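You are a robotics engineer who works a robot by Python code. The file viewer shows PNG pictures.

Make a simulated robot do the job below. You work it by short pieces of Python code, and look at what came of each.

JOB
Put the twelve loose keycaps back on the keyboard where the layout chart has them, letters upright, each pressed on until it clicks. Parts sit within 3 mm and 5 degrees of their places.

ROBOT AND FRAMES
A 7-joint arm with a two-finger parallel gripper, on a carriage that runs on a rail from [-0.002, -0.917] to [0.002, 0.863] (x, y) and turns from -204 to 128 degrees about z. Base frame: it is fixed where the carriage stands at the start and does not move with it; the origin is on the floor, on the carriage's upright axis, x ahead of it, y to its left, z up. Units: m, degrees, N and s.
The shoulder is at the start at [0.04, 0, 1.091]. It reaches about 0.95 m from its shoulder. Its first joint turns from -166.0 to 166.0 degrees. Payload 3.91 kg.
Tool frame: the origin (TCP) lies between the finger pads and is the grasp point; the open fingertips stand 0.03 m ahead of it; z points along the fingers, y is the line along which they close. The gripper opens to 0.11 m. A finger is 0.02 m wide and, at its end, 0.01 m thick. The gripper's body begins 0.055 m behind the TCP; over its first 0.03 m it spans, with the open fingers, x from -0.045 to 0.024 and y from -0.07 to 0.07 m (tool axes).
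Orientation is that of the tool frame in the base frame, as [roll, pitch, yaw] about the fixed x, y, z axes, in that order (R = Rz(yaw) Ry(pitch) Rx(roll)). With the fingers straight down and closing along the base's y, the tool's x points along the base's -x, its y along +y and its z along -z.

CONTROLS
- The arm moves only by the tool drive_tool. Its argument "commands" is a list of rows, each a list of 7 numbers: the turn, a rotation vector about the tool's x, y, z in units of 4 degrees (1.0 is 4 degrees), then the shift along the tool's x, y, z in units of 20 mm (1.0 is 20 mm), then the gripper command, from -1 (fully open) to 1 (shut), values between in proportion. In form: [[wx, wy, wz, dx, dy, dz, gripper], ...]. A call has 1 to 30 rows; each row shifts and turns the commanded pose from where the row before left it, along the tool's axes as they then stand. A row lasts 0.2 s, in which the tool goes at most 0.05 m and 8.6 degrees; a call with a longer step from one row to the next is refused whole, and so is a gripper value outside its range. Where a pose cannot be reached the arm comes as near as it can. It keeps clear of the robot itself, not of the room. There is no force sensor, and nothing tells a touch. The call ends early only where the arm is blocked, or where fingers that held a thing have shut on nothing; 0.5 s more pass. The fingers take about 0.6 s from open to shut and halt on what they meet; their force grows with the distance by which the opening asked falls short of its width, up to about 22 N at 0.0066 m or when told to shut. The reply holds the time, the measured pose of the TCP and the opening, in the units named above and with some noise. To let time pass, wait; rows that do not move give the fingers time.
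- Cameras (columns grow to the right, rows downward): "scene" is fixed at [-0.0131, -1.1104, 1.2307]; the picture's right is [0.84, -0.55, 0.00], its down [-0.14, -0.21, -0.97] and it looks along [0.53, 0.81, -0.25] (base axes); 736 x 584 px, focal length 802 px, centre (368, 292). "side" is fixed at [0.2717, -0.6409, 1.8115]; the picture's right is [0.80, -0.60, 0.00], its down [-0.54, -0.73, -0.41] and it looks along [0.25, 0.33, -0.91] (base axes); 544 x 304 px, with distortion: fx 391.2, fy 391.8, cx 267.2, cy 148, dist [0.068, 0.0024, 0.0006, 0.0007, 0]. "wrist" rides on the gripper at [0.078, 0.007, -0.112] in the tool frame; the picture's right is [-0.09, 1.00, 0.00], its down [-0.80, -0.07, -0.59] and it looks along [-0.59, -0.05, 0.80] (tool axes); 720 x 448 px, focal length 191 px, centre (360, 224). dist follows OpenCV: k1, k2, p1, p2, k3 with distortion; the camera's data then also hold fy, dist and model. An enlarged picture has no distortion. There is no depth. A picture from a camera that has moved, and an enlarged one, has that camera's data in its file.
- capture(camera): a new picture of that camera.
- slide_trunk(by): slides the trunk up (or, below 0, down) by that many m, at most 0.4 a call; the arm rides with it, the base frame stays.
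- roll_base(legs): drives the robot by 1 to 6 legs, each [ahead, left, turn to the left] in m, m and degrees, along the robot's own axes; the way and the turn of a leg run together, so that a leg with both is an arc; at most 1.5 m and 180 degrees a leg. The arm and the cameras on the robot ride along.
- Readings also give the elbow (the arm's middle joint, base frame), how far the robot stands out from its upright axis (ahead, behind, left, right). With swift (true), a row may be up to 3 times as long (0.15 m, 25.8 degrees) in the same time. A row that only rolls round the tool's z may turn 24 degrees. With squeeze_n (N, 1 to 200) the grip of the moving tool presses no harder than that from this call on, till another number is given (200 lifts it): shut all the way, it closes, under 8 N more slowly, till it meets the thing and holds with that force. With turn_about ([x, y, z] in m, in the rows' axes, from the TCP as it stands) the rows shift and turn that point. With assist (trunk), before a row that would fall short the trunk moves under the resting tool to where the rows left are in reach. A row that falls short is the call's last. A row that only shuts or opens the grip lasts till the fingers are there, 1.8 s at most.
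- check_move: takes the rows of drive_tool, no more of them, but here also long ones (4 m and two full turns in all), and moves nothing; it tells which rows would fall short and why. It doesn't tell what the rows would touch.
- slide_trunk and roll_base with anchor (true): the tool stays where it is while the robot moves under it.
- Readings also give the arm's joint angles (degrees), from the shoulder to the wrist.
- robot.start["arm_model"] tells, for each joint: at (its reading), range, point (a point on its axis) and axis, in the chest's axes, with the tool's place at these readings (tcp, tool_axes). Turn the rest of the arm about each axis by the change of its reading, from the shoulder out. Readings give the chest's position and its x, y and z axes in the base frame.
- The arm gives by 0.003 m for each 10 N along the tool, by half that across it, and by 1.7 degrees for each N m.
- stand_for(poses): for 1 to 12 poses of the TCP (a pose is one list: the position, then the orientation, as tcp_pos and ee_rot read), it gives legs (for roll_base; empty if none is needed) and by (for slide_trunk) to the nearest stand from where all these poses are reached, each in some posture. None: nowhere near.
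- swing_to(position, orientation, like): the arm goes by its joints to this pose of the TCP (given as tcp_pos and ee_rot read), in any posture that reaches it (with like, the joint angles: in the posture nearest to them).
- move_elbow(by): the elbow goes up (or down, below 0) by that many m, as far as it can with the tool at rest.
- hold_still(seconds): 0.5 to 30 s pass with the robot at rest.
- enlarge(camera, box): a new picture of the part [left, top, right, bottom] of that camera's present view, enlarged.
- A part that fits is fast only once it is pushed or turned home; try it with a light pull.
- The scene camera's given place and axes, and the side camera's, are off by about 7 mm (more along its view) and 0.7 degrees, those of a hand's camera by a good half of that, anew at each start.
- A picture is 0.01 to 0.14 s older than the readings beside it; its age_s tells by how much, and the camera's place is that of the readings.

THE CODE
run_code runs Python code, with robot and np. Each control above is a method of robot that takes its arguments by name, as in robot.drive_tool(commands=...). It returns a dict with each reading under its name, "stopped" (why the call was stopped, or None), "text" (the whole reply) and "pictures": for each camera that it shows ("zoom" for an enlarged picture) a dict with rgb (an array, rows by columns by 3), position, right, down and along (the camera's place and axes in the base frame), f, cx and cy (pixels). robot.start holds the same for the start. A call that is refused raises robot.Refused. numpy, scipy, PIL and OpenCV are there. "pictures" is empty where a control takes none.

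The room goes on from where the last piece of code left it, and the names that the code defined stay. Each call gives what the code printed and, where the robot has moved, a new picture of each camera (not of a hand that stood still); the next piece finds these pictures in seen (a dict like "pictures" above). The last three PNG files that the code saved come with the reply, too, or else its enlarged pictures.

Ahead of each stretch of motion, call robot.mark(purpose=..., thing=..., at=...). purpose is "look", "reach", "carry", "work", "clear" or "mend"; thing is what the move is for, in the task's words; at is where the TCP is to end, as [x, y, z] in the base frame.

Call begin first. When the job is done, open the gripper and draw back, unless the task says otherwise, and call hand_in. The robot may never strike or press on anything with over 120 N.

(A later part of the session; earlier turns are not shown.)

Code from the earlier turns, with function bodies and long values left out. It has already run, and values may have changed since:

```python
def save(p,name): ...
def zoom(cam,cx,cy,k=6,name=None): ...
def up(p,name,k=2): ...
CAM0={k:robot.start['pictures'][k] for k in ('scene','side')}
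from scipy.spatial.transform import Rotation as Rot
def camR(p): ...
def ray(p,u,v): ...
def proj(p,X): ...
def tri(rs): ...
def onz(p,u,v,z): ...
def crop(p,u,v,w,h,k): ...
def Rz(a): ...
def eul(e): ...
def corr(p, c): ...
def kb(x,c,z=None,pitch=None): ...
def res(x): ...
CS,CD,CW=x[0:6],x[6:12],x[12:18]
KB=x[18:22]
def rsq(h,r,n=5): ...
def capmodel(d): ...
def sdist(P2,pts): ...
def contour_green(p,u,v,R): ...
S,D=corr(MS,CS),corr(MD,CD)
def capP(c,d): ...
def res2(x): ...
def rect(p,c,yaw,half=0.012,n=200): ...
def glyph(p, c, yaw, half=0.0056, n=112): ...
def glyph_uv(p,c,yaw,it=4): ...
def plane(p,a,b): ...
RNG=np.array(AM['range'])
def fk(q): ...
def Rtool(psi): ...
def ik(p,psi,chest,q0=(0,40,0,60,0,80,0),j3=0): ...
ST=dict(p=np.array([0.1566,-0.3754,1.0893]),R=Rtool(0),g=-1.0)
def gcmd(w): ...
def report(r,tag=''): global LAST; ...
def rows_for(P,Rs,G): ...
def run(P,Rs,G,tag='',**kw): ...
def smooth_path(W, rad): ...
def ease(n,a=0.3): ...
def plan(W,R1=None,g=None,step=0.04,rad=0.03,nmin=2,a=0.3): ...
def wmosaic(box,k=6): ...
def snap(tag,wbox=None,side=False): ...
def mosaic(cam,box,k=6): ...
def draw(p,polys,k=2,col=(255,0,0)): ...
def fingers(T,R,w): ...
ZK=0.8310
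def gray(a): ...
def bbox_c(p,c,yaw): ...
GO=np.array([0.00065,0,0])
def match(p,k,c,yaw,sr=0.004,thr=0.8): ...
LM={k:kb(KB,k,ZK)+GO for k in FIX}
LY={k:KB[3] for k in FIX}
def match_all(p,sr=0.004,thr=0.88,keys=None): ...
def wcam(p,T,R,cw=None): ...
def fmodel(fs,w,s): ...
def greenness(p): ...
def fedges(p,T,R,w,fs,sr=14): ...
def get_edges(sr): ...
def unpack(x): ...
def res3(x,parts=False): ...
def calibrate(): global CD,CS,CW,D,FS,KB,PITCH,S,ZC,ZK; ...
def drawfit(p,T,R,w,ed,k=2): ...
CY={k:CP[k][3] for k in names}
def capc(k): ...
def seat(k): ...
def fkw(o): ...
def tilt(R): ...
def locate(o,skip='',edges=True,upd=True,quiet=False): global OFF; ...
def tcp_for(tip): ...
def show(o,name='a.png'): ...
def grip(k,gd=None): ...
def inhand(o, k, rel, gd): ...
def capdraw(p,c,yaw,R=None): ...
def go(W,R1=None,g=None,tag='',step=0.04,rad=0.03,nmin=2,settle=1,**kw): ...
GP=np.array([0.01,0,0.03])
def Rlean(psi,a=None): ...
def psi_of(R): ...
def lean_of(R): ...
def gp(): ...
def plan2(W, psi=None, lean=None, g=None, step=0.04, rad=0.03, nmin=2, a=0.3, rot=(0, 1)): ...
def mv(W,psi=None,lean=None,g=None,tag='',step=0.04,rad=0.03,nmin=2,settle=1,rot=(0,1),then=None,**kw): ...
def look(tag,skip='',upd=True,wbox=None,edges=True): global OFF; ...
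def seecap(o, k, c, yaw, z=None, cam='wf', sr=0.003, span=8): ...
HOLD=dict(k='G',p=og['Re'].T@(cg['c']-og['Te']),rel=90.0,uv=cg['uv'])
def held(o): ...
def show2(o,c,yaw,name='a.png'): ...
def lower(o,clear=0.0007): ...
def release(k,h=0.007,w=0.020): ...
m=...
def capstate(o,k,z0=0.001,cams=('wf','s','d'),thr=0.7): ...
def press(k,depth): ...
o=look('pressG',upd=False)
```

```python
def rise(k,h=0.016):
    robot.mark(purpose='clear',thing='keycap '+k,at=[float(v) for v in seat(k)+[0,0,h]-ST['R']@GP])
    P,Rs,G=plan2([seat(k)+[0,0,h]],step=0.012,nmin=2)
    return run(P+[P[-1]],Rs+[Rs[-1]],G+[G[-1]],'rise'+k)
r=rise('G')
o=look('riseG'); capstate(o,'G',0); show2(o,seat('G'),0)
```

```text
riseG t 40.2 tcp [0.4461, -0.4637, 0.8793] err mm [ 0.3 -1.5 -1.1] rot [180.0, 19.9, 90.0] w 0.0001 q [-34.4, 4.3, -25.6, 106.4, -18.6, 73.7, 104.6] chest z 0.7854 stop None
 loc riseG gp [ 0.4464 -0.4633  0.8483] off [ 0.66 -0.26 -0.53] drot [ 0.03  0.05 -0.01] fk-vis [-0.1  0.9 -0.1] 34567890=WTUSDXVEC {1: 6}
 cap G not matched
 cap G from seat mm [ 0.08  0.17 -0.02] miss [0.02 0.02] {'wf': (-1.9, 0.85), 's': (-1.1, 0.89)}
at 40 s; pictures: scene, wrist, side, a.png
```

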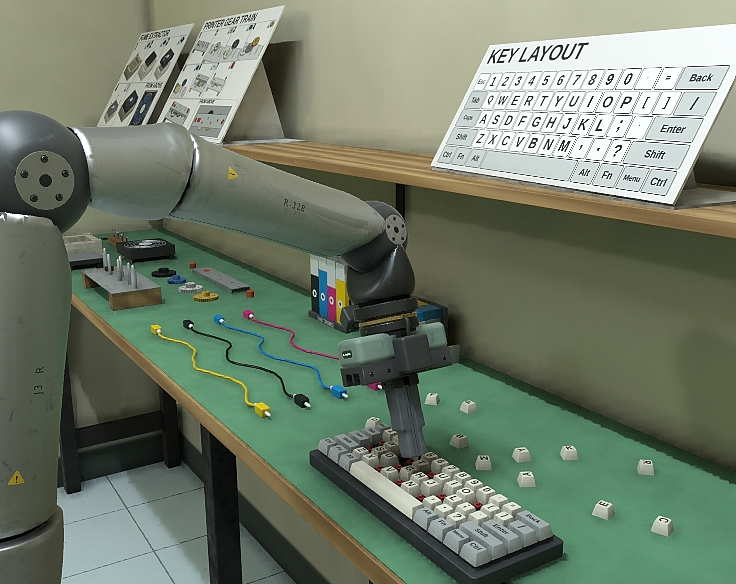

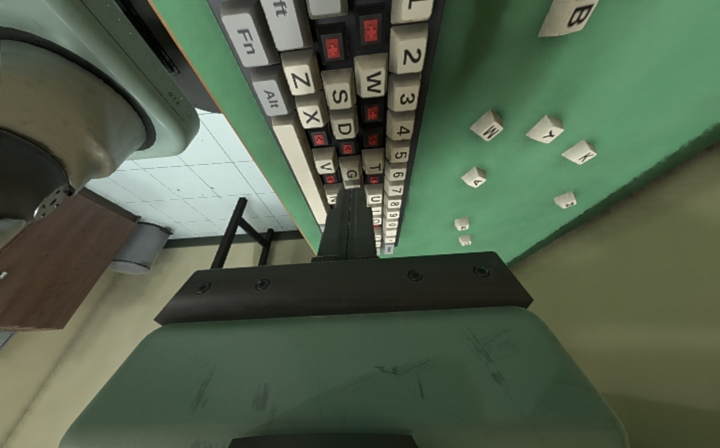

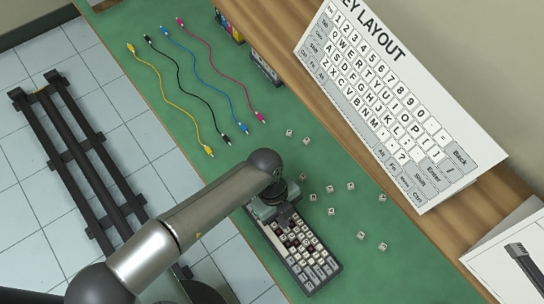

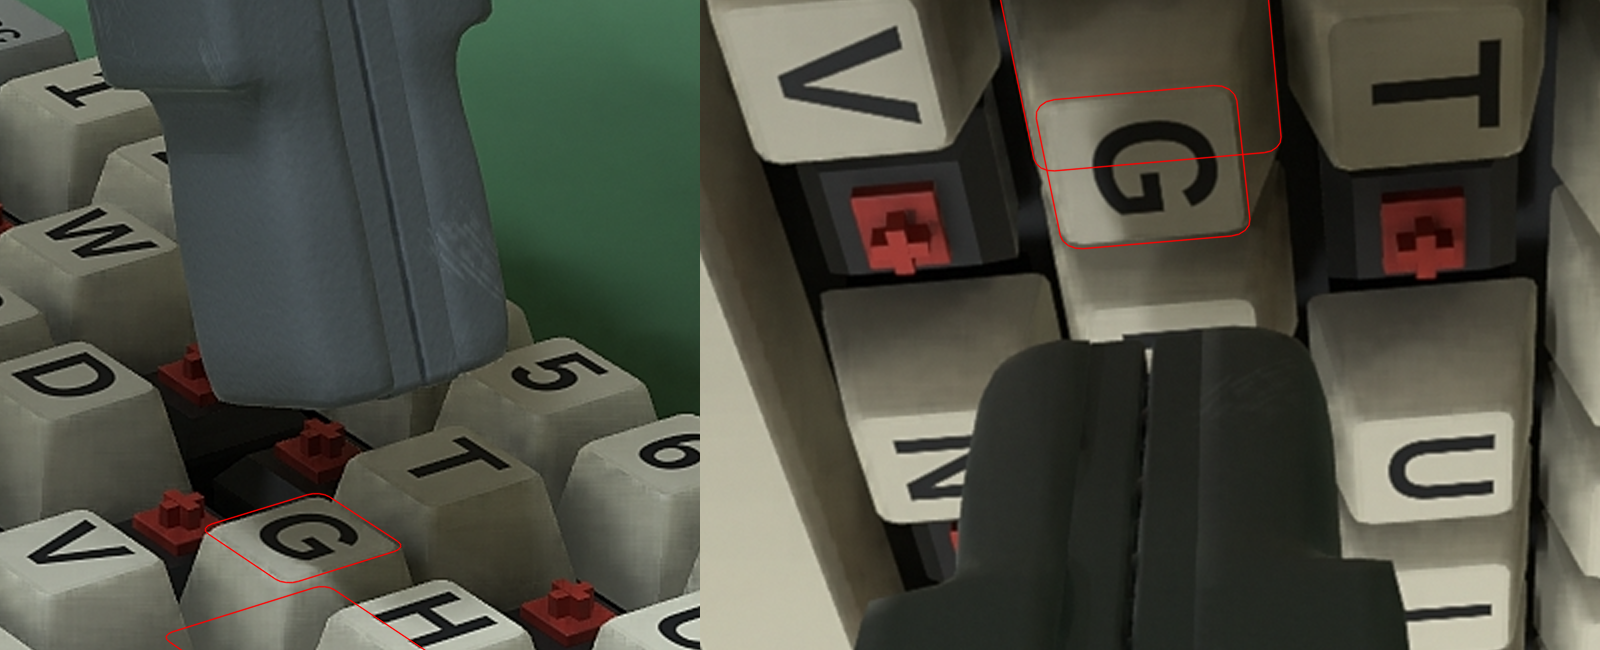

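```python
pp=seat('G')+[0,-0.0045,-0.003]
robot.mark(purpose='work',thing='keycap G',at=[float(v) for v in pp-ST['R']@GP])
P,Rs,G=plan2([pp+[0,0,0.006],pp],g=gcmd(0.021),step=0.005,rad=0.003)
r=run(P+[P[-1]],Rs+[Rs[-1]],G+[G[-1]],'pinchG')
o=look('pinchG'); print((o['gp']-seat('G'))*1000)
d=(o['gp']-pp)*1000
if abs(d).max()<1.0:
    P,Rs,G=plan2([gp()+[0,0,0.002]],g=1.0,nmin=2)
    r=run([ST['p']]+P+[P[-1]],[ST['R']]+Rs+[Rs[-1]],[1.0]*(len(P)+2),'pullG',squeeze_n=3)
    o=look('pullG',upd=False); print((o['gp']-seat('G'))*1000); capstate(o,'G',0)
show2(o,seat('G'),0)
```

```text
pinchG t 41.6 tcp [0.4468, -0.4692, 0.8612] err mm [ 1.  -2.  -0.6] rot [180.0, 19.9, 90.0] w 0.0206 q [-33.8, 5.0, -25.9, 108.7, -18.6, 70.6, 104.7] chest z 0.7854 stop None
 loc pinchG gp [ 0.4463 -0.4688  0.8295] off [ 0.54 -0.67 -0.76] drot [ 0.02  0.1  -0.04] fk-vis [-0.   1.   0.1] 345678WSDHJL;ZX?E {}
[-0.1254 -4.9092 -3.2278]
pullG t 43.8 tcp [0.4481, -0.4687, 0.8633] err mm [ 2.3 -1.5 -0.5] rot [180.0, 19.9, 90.0] w 0.013 q [-33.9, 4.9, -25.8, 108.5, -18.7, 70.9, 104.7] chest z 0.7855 stop None
 loc pullG gp [ 0.4464 -0.4681  0.8317] off [ 0.61 -0.03 -0.51] drot [ 0.04  0.04 -0.05] fk-vis [-0.1  1.4 -0.1] 34567890WTSDZXV?E {}
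[-0.0493 -4.2751 -0.9757]
 cap G not matched
 cap G not matched
 cap G one view {'wf': (array([-0.06,  0.14,  0.  ]), np.float64(-0.4))}
at 44 s; pictures: scene, wrist, side, a.png
```

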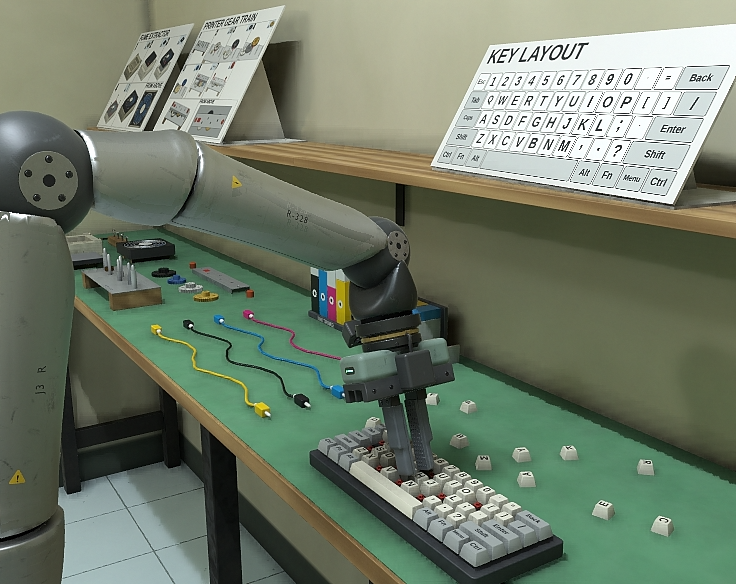

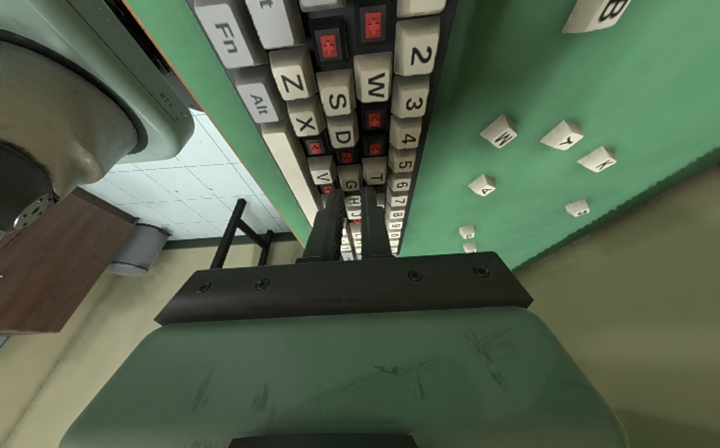

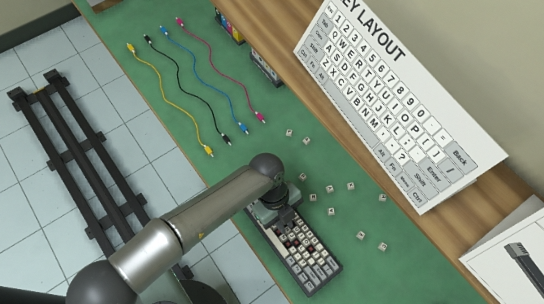

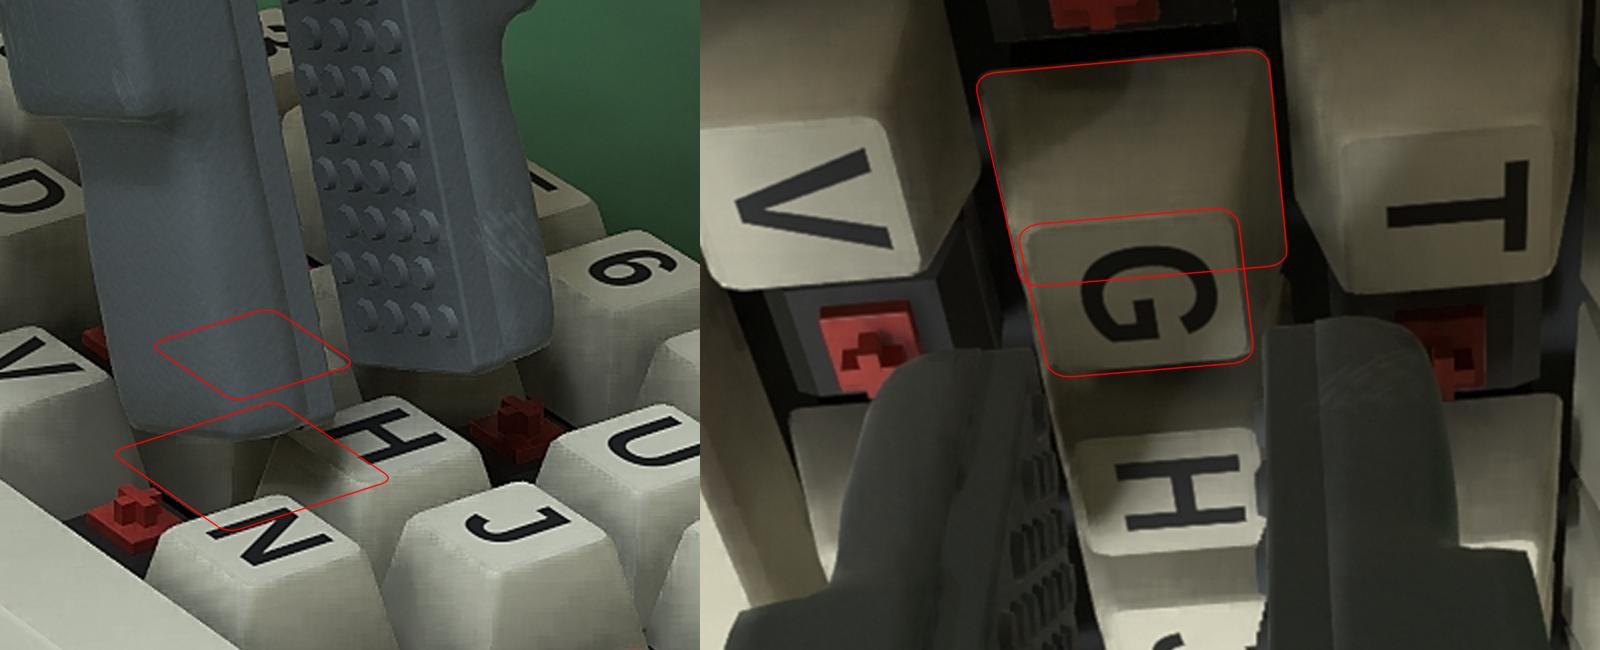

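```python
def placed(k): LM[k]=seat(k)+GO; LY[k]=KB[3]; DONE.append(k)
DONE=[]; placed('G')
S0=corr(CAM0['scene'],CS)
n1,o1=plane(S0,(200,152),(736,236)); n2,o2=plane(D,(565,2),(1058,538))
for y in(-0.3,-0.6): print('shelf lower front',np.linalg.solve(np.array([n1,n2,[0,1,0]]),[n1@o1,n2@o2,y]))
print('cartridge corners',onz(S0,411,363,0.799),onz(S0,363,341,0.799),onz(S0,439,366,0.799),onz(S0,460,362,0.799))
def track(P,Rs,q,chest):
    q=np.array(q,float); out=[]
    for p,R in zip(P,Rs):
        for it in range(30):
            t,Rr,pts,ax=fk(q); e=np.r_[p-chest-t,Rot.from_matrix(R@Rr.T).as_rotvec()]
            if np.abs(e).max()<1e-4: break
            J=np.r_[np.cross(ax,t-pts).T,ax.T]
            q+=np.degrees(J.T@np.linalg.solve(J@J.T+1e-4*np.eye(6),e))*0.7
        out.append(q.copy())
    return np.array(out)
def shelf_gap(q,chest):
    t,R,pts,ax=fk(q); A=np.array([pts[5]+(pts[4]-pts[5])*s for s in np.linspace(0,1.3,20)])+chest
    dx=np.maximum(0.586-A[:,0],0); dz=np.maximum(1.106-A[:,2],0)
    return np.hypot(dx,dz).min()-0.042
GD=0.0044
def way(k):
    # pinch-point way from the loose cap to above its seat (without both ends)
    c,s_=capc(k),seat(k); zt=0.853
    if c[0]<0.53: return [np.r_[c[:2],0.858],np.r_[s_[:2],zt+0.003]]
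    f=(c[0]-0.525)/(c[0]-s_[0])
    return [np.r_[c[:2],0.818 if c[0]>0.64 else 0.826],np.r_[c[:2]+f*(s_[:2]-c[:2]),zt],np.r_[s_[:2],zt+0.003]]
ORDER=[('Q',0),('B',0),('E',-90),('M',90),('A',-90),('C',0),('F',0),('Y',-90),('K',-90),('R',0),('P',-90)]
PSI=dict(ORDER)
keep=dict(ST); q=np.array(LAST['joint angles']); ch=np.array(LAST['chest position']); prev='G'
def back_way(prev,k):
    c,s_=capc(k),seat(prev); zt=0.848
    if c[0]<0.53: return [np.r_[s_[:2],zt+0.003],np.r_[c[:2],zt+0.003],c+[0,0,0.005]]
    f=(c[0]-0.520)/(c[0]-s_[0])
    return [np.r_[s_[:2],zt+0.003],np.r_[c[:2]+f*(s_[:2]-c[:2]),zt],np.r_[c[:2],0.821 if c[0]>0.64 else 0.827],c+[0,0,0.005]]
for k,ps in ORDER:
    out=[]
    for W,psi,st in((back_way(prev,k),CY[k]+ps,0.04),([capc(k)-[0,0,GD]],None,0.006),(way(k)+[seat(k)+[0,0,0.008]],ps,0.028),([seat(k)],None,0.005)):
        P,Rs,G=plan2(W,psi,step=st,rad=0.02); Q=track(P,Rs,q,ch); q=Q[-1]; ST.update(p=P[-1],R=Rs[-1])
        out.append((len(P),round(min(shelf_gap(x,ch) for x in Q)*1000),round(float(np.minimum(Q-RNG[:,0],RNG[:,1]-Q).min()))))
    print(k,out,np.round(q)); prev=k
ST.update(keep)
```

```text
shelf lower front [ 0.5867 -0.3     1.1065]
shelf lower front [ 0.586  -0.6     1.1077]
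cartridge corners [ 0.702  -0.1097  0.799 ] [0.6996 0.031  0.799 ] [ 0.7306 -0.1459  0.799 ] [ 0.7704 -0.1493  0.799 ]
Q [(9, 65, 39), (2, 83, 46), (11, 82, 32), (2, 155, 31)] [-31.  -3. -17. 116.  -7.  47.  18.]
B [(5, 60, 32), (2, 66, 46), (11, 61, 25), (2, 192, 24)] [-24. -11. -22. 123.  -6.  47.   5.]
E [(9, 43, 25), (2, 51, 55), (18, 45, 42), (2, 87, 42)] [-65.  14. -58. 103.  -8.  72. 100.]
M [(10, 57, 43), (2, 68, 46), (22, 67, 38), (2, 123, 37)] [ -23.    4.  -41.  110.   22.   75. -116.]
A [(7, 33, 38), (2, 44, 45), (26, 43, 40), (2, 105, 42)] [-83.  22. -78. 105.   1.  73.  95.]
C [(13, 8, 41), (2, 25, 51), (17, 11, 25), (2, 192, 24)] [-56. -14. -43. 123. -18.  49.  22.]
F [(11, 15, 25), (2, 29, 55), (15, 16, 28), (2, 174, 27)] [-63. -12. -52. 120. -17.  48.  19.]
Y [(12, 13, 27), (2, 26, 35), (28, 18, 31), (2, 87, 31)] [ -68.   60. -109.  105.   41.   84.   45.]
K [(11, 13, 32), (2, 28, 48), (13, 14, 34), (2, 105, 35)] [ -66.   57. -110.  109.   40.   80.   40.]
R [(11, 6, 35), (2, 28, 40), (15, 9, 30), (2, 155, 29)] [ -92.   28. -108.  118.   38.   56.  -31.]
P [(9, 19, 30), (2, 28, 49), (17, 20, 37), (2, 87, 37)] [ -60.   54. -106.  106.   39.   77.   39.]
at 44 s; pictures: none, as the robot has not moved
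```

```python
def corridor(c,s_,zt):
    if c[0]<0.53: return [np.r_[c[:2],zt+0.004],np.r_[s_[:2],zt+0.002]]
    at=lambda x,z: np.r_[c[:2]+(c[0]-x)/(c[0]-s_[0])*(s_[:2]-c[:2]),z]
    W=[np.r_[c[:2],0.824]]
    if c[0]>0.59: W.append(at(0.563,0.826))
    return W+[at(0.523,zt),np.r_[s_[:2],zt+0.002]]
def guarded(P,Rs,G,tag,**kw):
    ch=np.array(LAST['chest position']); Q=track(P,Rs,LAST['joint angles'],ch); gap=min(shelf_gap(x,ch) for x in Q)
    print('  rows',len(P),'shelf gap mm',round(gap*1000),'pred q',np.round(Q[-1]))
    assert gap>0.010,'too near the shelf'
    assert len(P)<=30
    c=robot.check_move(commands=rows_for(P,Rs,G)); assert 'every row is in reach' in c['text'],c['text']
    r=run(P,Rs,G,tag,**kw); assert r['stopped'] is None,r['stopped']
    print('  gap now',round(1000*shelf_gap(np.array(r['joint angles']),np.array(r['chest position']))),'elbow',r['elbow']); return r
def tcp_at(g,psi): return [float(v) for v in np.array(g)-Rlean(psi)@GP]
def reach(prev,k,open_first=False):
    psi=CY[k]+PSI[k]; robot.mark(purpose='reach',thing='keycap '+k,at=tcp_at(capc(k)-[0,0,GD],psi))
    W=corridor(capc(k),gp(),0.848)[::-1]+[capc(k)+[0,0,0.004]]
    P,Rs,G=plan2(W,psi,g=gcmd(0.025),step=0.034,rad=0.02,rot=(0.04,0.95))
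    if open_first: P,Rs,G=[ST['p']]+P,[ST['R']]+Rs,[gcmd(0.020)]+G
    else: G[0]=ST['g']
    guarded(P+[P[-1]],Rs+[Rs[-1]],G+[G[-1]],'reach'+k)
    o=look('hover'+k,wbox=[170,100,540,265]); print(' gp-cap',np.round((o['gp']-capc(k))*1000,2)); return o
def pick(k):
    global HOLD
    r=mv([capc(k)-[0,0,GD]],step=0.006,settle=1,then=1.0,tag='pick'+k,squeeze_n=3)
    o=look('grip'+k,skip='',wbox=[170,100,540,265],upd=False); m=seecap(o,k,capc(k),CY[k])
    print(' gp-cap',np.round((o['gp']-m['c'])*1000,2),'yaw',round(m['yaw']-CY[k],1),'w',r['gripper_width'])
    HOLD=dict(k=k,p=o['Re'].T@(m['c']-o['Te']),rel=CY[k]-psi_of(o['Re']),uv=m['uv'],o=o); return o
o=reach('G','Q',True); show(o,'b.png')
if np.abs(o['gp']-capc('Q')-[0,0,0.004]).max()<0.002:
    o=pick('Q'); show2(o,capc('Q'),CY['Q'])
```

```text
rows 12 shelf gap mm 67 pred q [-41.  19. -16.  93. -16.  70.  95.]
reachQ t 46.6 tcp [0.5148, -0.2866, 0.8464] err mm [ 1.   0.5 -0.2] rot [-180.0, 19.8, 116.1] w 0.0255 q [-44.1, 19.5, -19.9, 92.6, -14.4, 69.4, 94.3] chest z 0.7851 stop None
  gap now 81 elbow [0.1608, -0.3628, 1.1305]
 loc hoverQ gp [ 0.5138 -0.2877  0.8143] off [-0.37  0.23 -0.69] drot [ 0.06  0.26 -0.21] fk-vis [-0.2  1.3 -0.4] WSZXQFP {-1: 10, 1: 40}
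 gp-cap [-0.91  0.89  4.07]
pickQ t 48.4 tcp [0.5145, -0.2883, 0.8377] err mm [-0.2 -0.3 -0.4] rot [179.9, 19.8, 116.0] w 0.0148 q [-43.9, 19.7, -19.9, 93.6, -14.3, 68.1, 94.5] chest z 0.7851 stop None
 loc gripQ gp [ 0.515  -0.2891  0.8056] off [-0.11 -0.31 -0.91] drot [-0.23  0.11 -0.41] fk-vis [-1.1  0.7  0.4] ZQFP {1: 22}
 gp-cap [ 0.29 -0.39 -4.62] yaw 0.1 w 0.0148
at 48 s; pictures: scene, wrist, side, b.png, a.png
```

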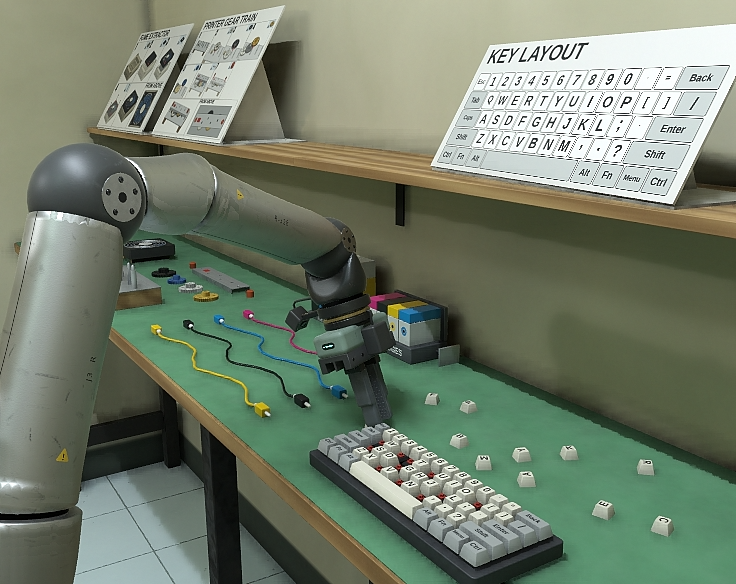

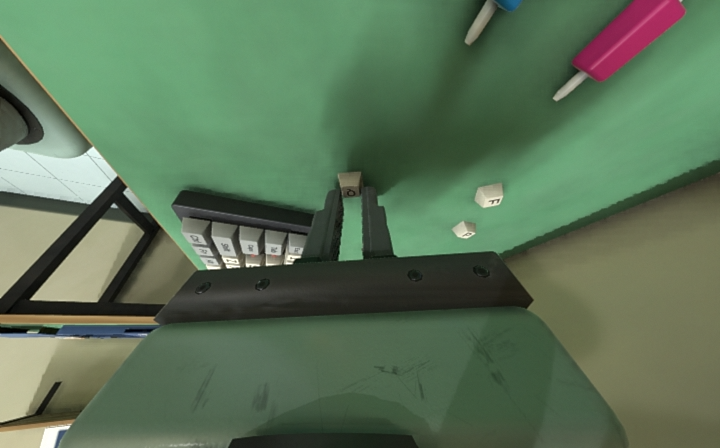

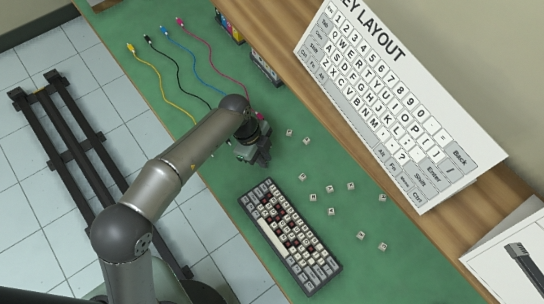

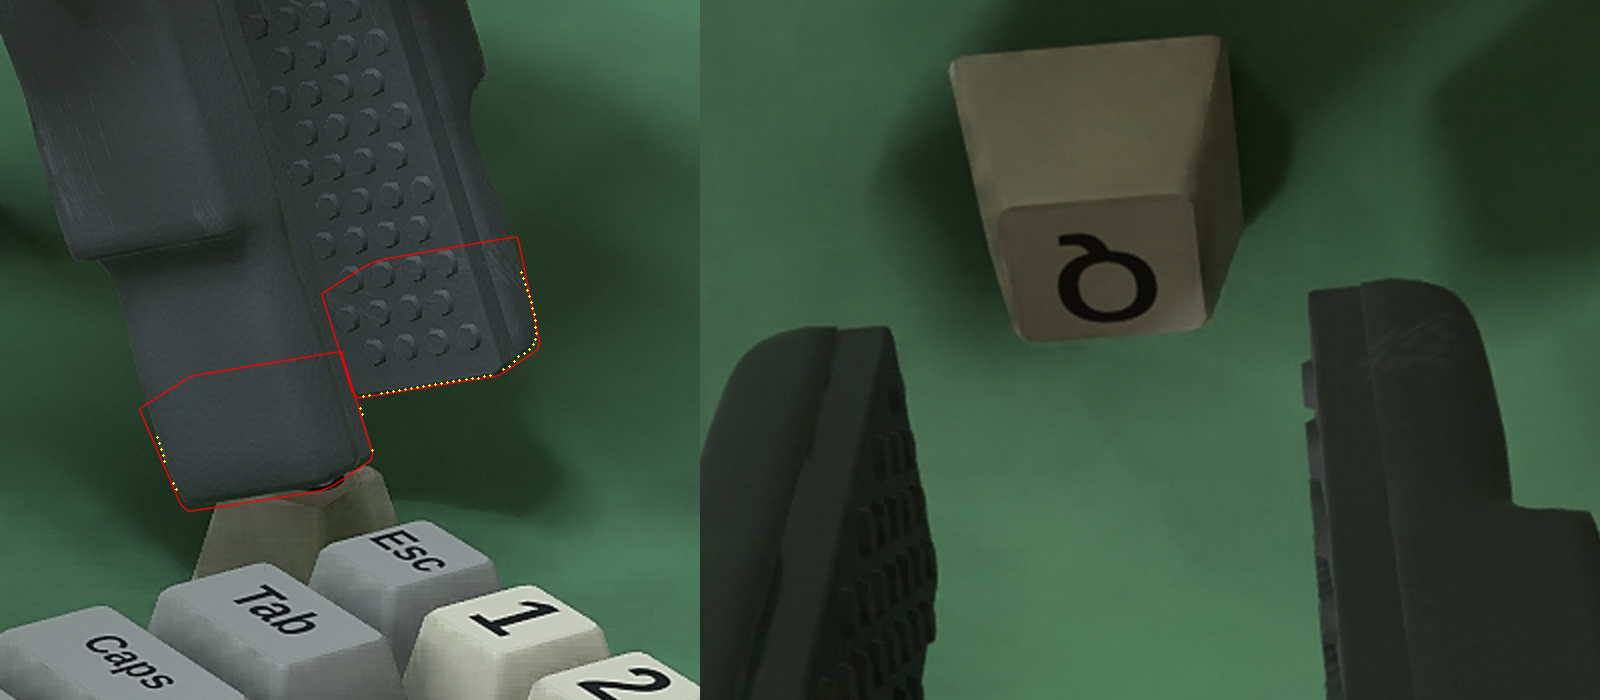

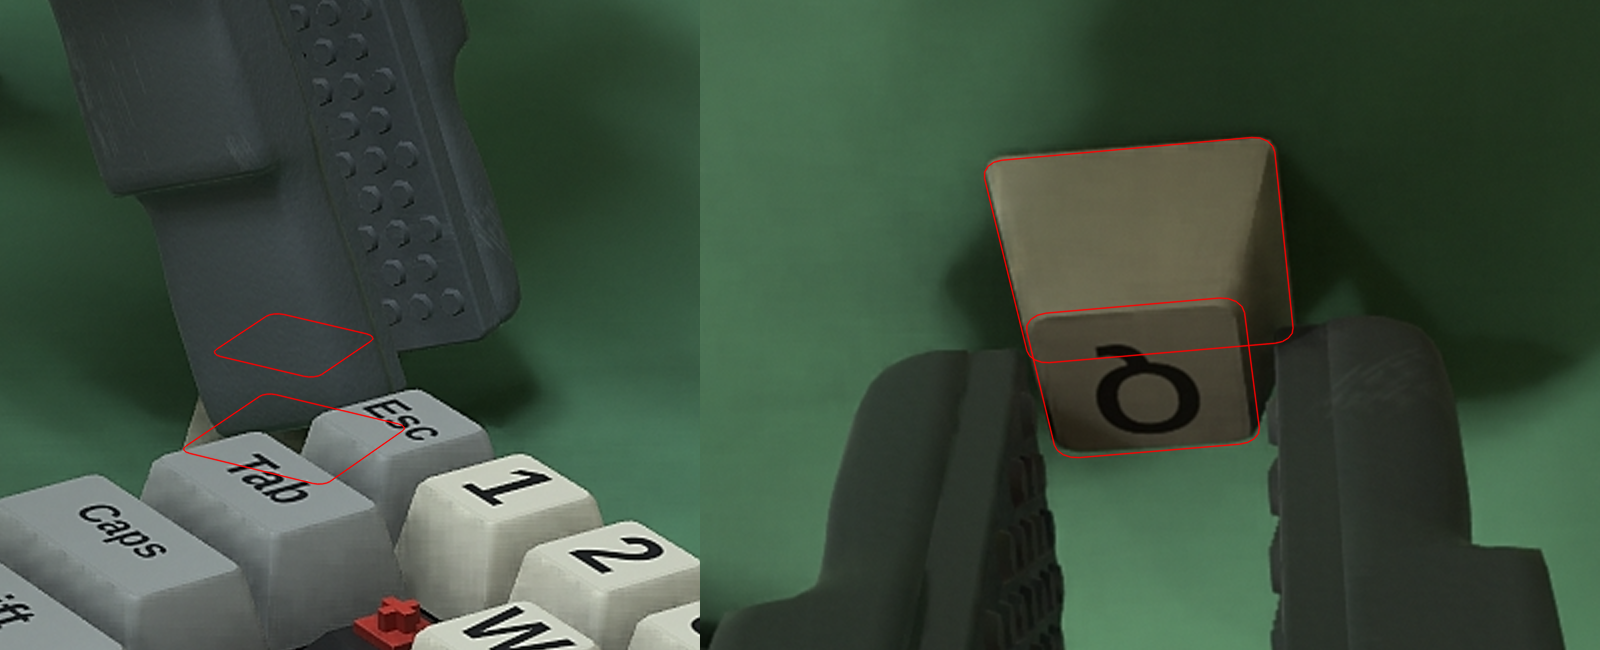

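```python
def wb(psi): return [230,70,480,270] if abs(psi)>45 else [130,120,580,260]
def carry(k):
    LM.pop(k,None); psi=PSI[k]; s_=seat(k)
    robot.mark(purpose='carry',thing='keycap '+k,at=tcp_at(s_+[0,0,0.0008],psi))
    P,Rs,G=plan2(corridor(gp(),s_,0.853)+[s_+[0,0,0.008]],psi,step=0.026,rad=0.02,rot=(0.03,0.98))
    guarded(P+[P[-1]],Rs+[Rs[-1]],G+[G[-1]],'carry'+k)
    o=look('overSeat'+k,wbox=wb(psi),edges=False); o['held']=held(o); return o
o=carry('Q'); show2(o,o['Te']+o['Re']@HOLD['p'],0)
```

```text
rows 13 shelf gap mm 80 pred q [-35.  -3. -21. 115.  -8.  49.  18.]
carryQ t 51.2 tcp [0.4661, -0.3853, 0.8732] err mm [ 0.9 -2.   0.2] rot [180.0, 20.2, -179.9] w 0.0148 q [-33.4, -3.2, -19.6, 115.3, -7.6, 48.1, 17.6] chest z 0.7851 stop None
  gap now 154 elbow [0.0571, -0.4666, 1.1661]
 loc overSeatQ gp [ 0.4662 -0.3838  0.8412] off [ 0.16 -0.53 -0.14] drot [-0.04 -0.37 -0.02] fk-vis [ 0.3  1.7 -0.1] 4567890WTUIOSDHJZXVNFPBMAECG {}
 held Q drift px [-0.1 -0.2] pred-seat [ 0.04 -0.85 13.17] seen-seat [ 0.01 -0.85 13.17] yaw 0.0 score 0.95
at 51 s; pictures: scene, wrist, side, a.png
```

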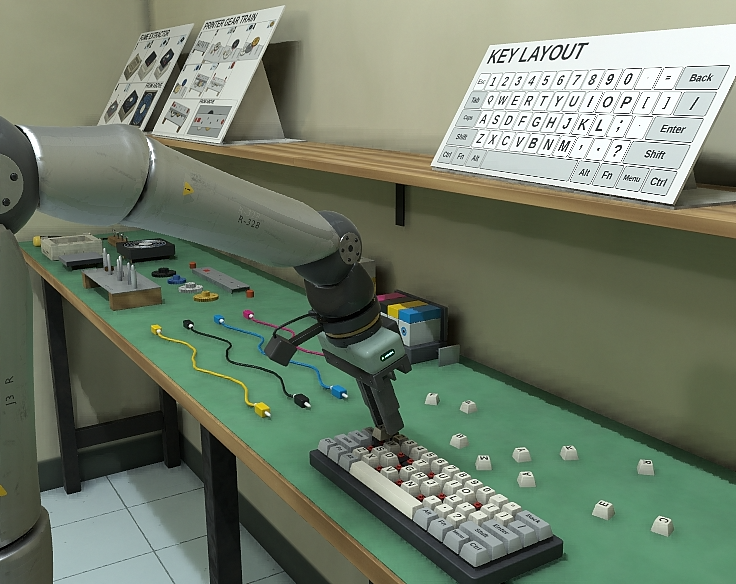

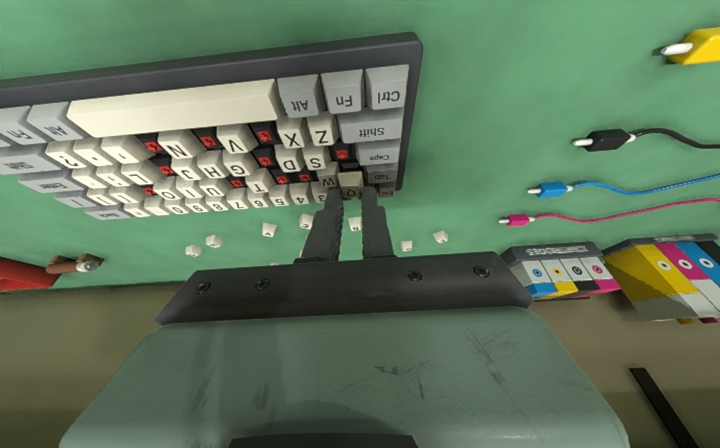

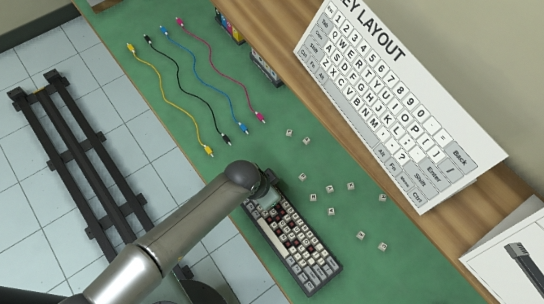

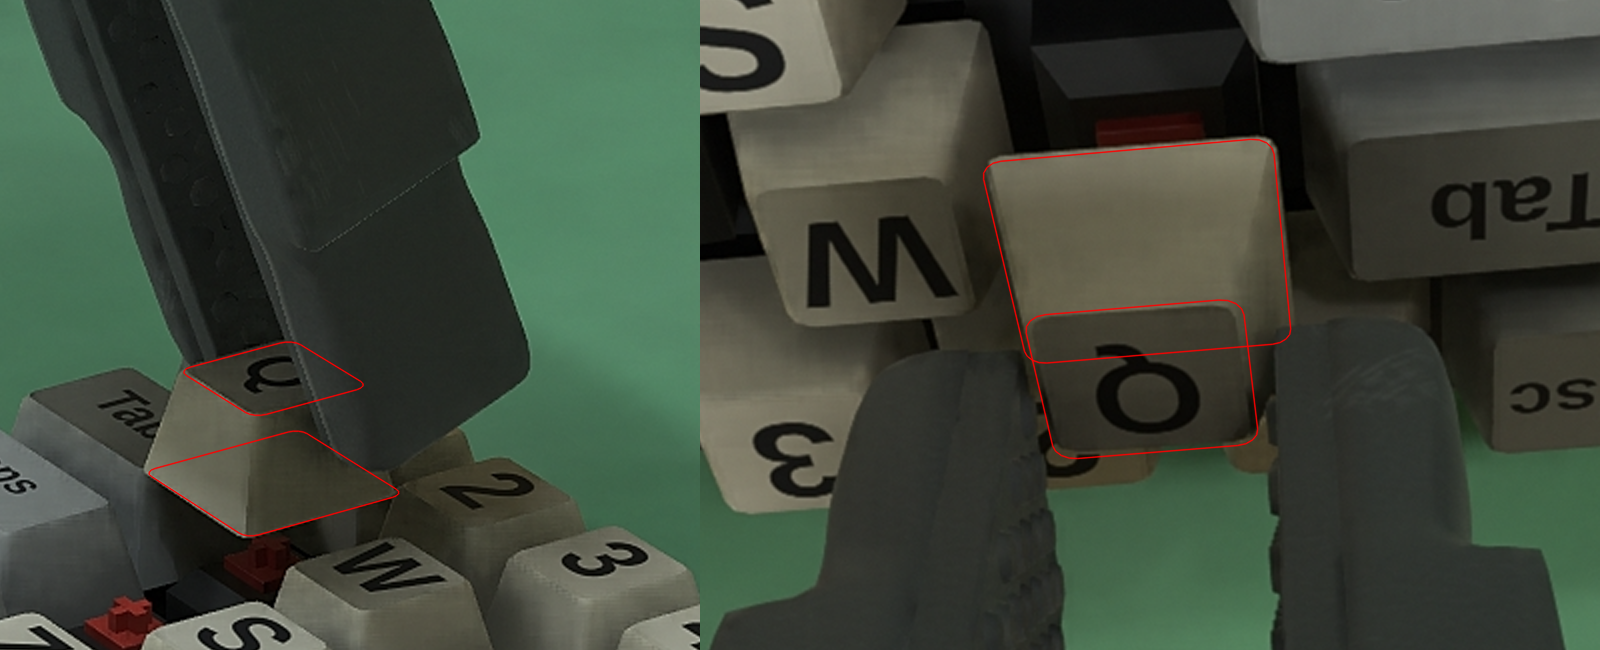

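```python
def setdown(o):
    k=HOLD['k']; psi=PSI[k]
    r=lower(o,0.0011); assert r['stopped'] is None
    o=look('low'+k,wbox=wb(psi),edges=False); m=held(o); d=m['c']-seat(k)
    show2(o,m['pred'],0,'b.png')
    assert np.abs(d[:2]).max()<0.0009,'off centre'
    r=release(k,0.005); assert r['stopped'] is None
    o=look('rel'+k,wbox=wb(psi),edges=False); o['cap']=capstate(o,k,0.0012); show2(o,seat(k)+[0,0,0.0012],0); return o
o=setdown(o)
```

```text
lowerQ t 51.8 tcp [0.4661, -0.3841, 0.8652] err mm [ 1.  -1.7 -0.3] rot [180.0, 20.2, 180.0] w 0.0148 q [-33.3, -2.7, -19.6, 116.1, -7.5, 46.9, 17.8] chest z 0.7851 stop None
 loc lowQ gp [ 0.4666 -0.3834  0.8336] off [ 0.62 -0.96 -0.33] drot [-0.03 -0.33 -0.12] fk-vis [ 0.3  1.6 -0.4] 4567890TUIOSDHJZXVNFPBMAEG {}
 held Q drift px [-0.  -0.2] pred-seat [ 0.46 -0.43  5.53] seen-seat [ 0.43 -0.43  5.53] yaw -0.0 score 0.95
releaseQ t 52.8 tcp [0.4645, -0.3828, 0.8703] err mm [ 0.3 -0.7  0.7] rot [179.9, 20.3, 179.7] w 0.0199 q [-33.4, -3.1, -19.4, 115.7, -7.7, 47.7, 18.1] chest z 0.7851 stop None
 loc relQ gp [ 0.4654 -0.3824  0.8381] off [ 0.34 -0.3   0.08] drot [-0.01 -0.34 -0.16] fk-vis [ 0.2  1.7 -0. ] 4567890WTUIOSDHJZXVNFPBAECG {}
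 cap Q not matched
 cap Q from seat mm [0.01 0.24 1.21] miss [0. 0.] {'wf': (0.8, 0.98), 's': (0.5, 0.98)}
at 53 s; pictures: scene, wrist, side, b.png, a.png
```

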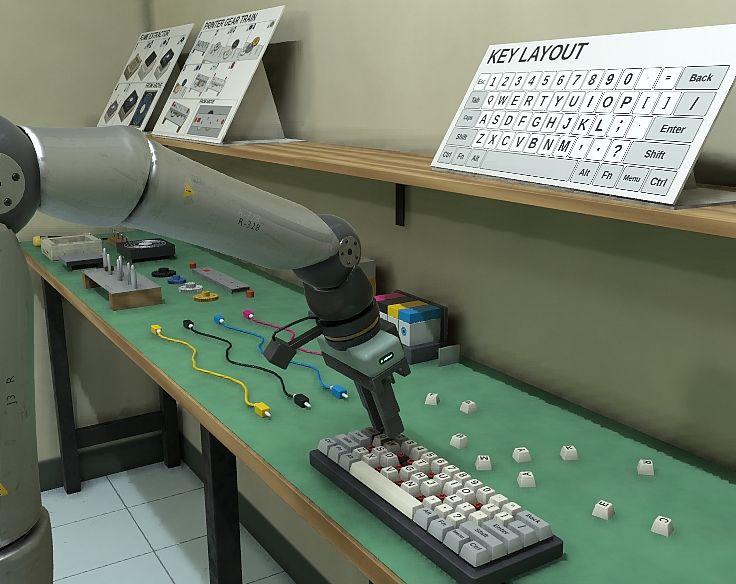

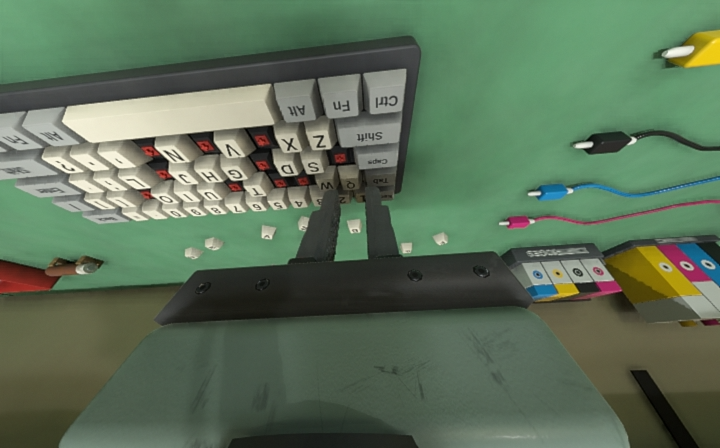

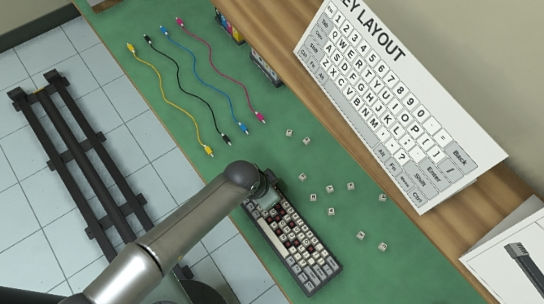

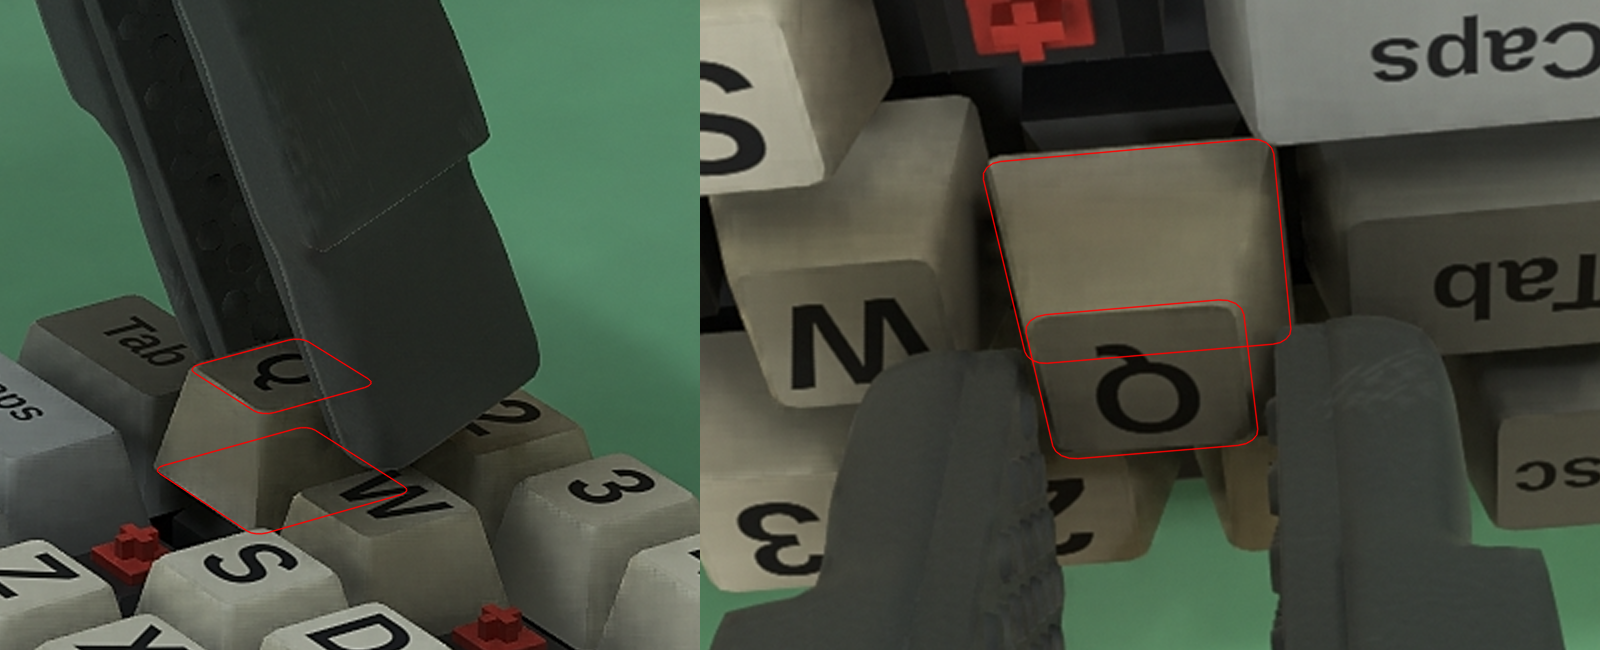

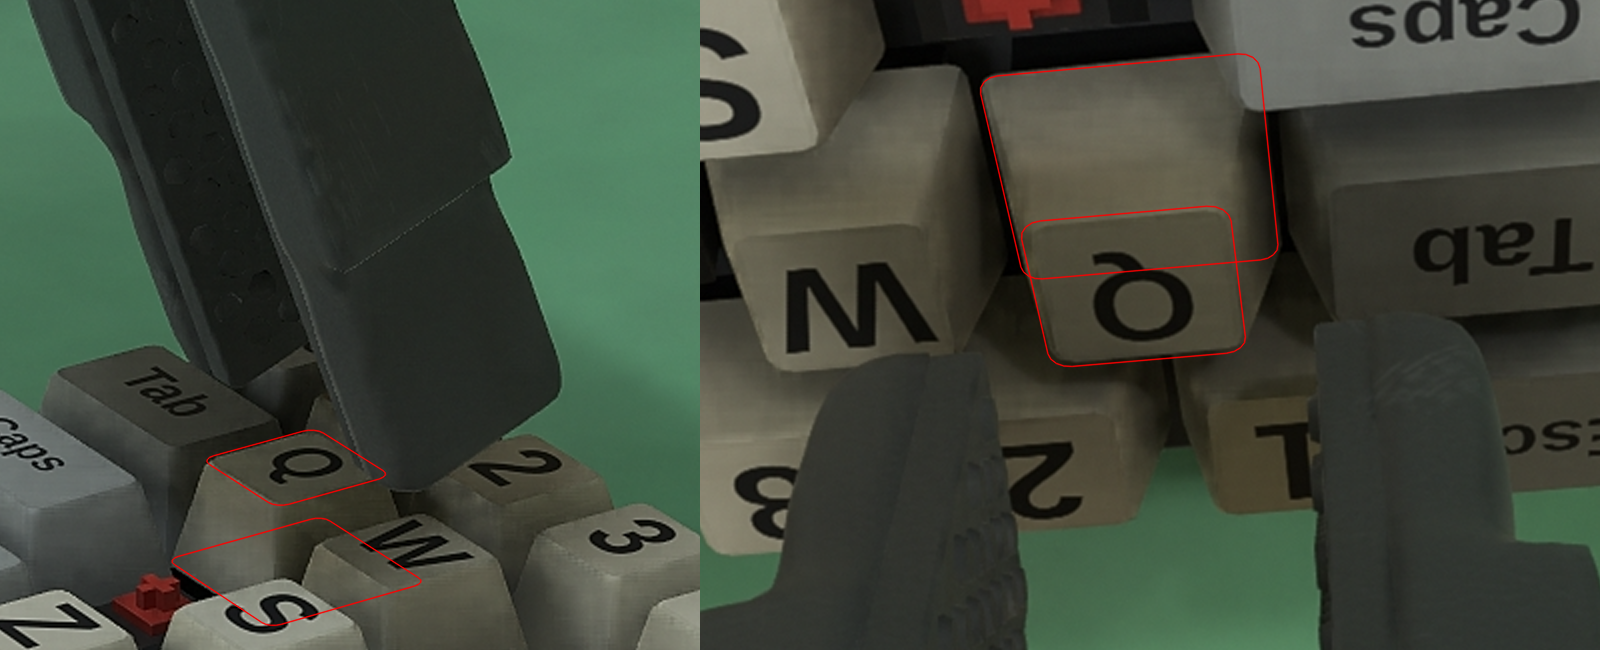

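```python
def home(k,depth=0.004):
    r=press(k,depth); assert r['stopped'] is None
    o=look('press'+k,upd=False,wbox=wb(PSI[k]),edges=False); d=(o['gp']-seat(k))*1000; print(' pressed: gp-seat',np.round(d,2)); show2(o,seat(k),0,'c.png')
    assert d[2]<0.55,'not down'
def verify(k):
    o={'s':zoom('scene',*proj(corr(CAM0['scene'],CS),seat(k))[0],6),'d':zoom('side',*proj(corr(CAM0['side'],CD),seat(k))[0],6)}
    m=seecap(o,k,seat(k),0,cam='s',sr=0.004)
    if not m or m['score']<0.75: print(' verify',k,'hidden'); return None
    dr=m['ray'][1]; e=(m['c']-seat(k))[:2]; h=-(e@dr[:2])/(dr[:2]@dr[:2])*dr[2]
    print(' verify',k,'height mm',round(h*1000,2),'in plane',np.round(e*1000,2),'yaw',round(m['yaw'],1),'score',round(m['score'],2))
    if abs(h)<0.0003 and k not in DONE: placed(k)
    return h
def fetch(prev,k):
    o=reach(prev,k); verify(prev); show(o,'b.png')
    assert np.abs(o['gp']-capc(k)-[0,0,0.004]).max()<0.0025 and k in o['uv'],'hover off'
    o=pick(k); show2(o,capc(k),CY[k]); return o
home('Q'); o=fetch('Q','B')
```

```text
pressQ t 55.2 tcp [0.4643, -0.3845, 0.8647] err mm [-0.2 -1.8  4.5] rot [179.8, 20.4, 179.8] w 0.0 q [-33.2, -3.0, -19.4, 116.6, -7.6, 46.6, 17.9] chest z 0.7852 stop None
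 loc pressQ gp [ 0.4648 -0.3831  0.8327] off [-0.49 -0.32  4.09] drot [ 0.1  -0.49 -0.1 ] fk-vis [-0.3  1.4 -0.5] 34567890WTUIOSDHJZXVNFPMYAEG {}
 pressed: gp-seat [-0.83 -0.02  0.01]
  rows 7 shelf gap mm 61 pred q [-27.  14. -22. 100.   7.  47.  -2.]
reachB t 57.1 tcp [0.5738, -0.3915, 0.8457] err mm [ 0.1 -1.2 -0. ] rot [179.9, 20.1, -175.0] w 0.0251 q [-25.9, 14.2, -20.8, 99.9, 6.2, 46.8, -2.0] chest z 0.7851 stop None
  gap now 64 elbow [0.1596, -0.4203, 1.146]
 loc hoverB gp [ 0.5748 -0.3908  0.8136] off [ 0.19 -0.53 -0.51] drot [-0.08 -0.12 -0.12] fk-vis [0.1 1.3 0.3] FPBMYKAR {1: 27}
 gp-cap [-0.15 -0.23  3.41]
 verify Q height mm 0.0 in plane [-0.01  0.02] yaw 0.8 score 0.98
pickB t 58.6 tcp [0.5747, -0.3912, 0.8379] err mm [ 0.8 -1.1 -0. ] rot [179.9, 20.0, -174.9] w 0.0148 q [-25.8, 14.6, -20.6, 100.7, 6.4, 45.7, -2.1] chest z 0.7851 stop None
 loc gripB gp [ 0.5748 -0.3906  0.806 ] off [ 0.05 -0.56 -0.35] drot [-0.09 -0.08 -0.15] fk-vis [-0.1  1.9 -0.2] FPBMYKA {}
 gp-cap [-0.64  0.25 -4.24] yaw -0.1 w 0.0148
at 59 s; pictures: scene, wrist, side, c.png, b.png, a.png
```

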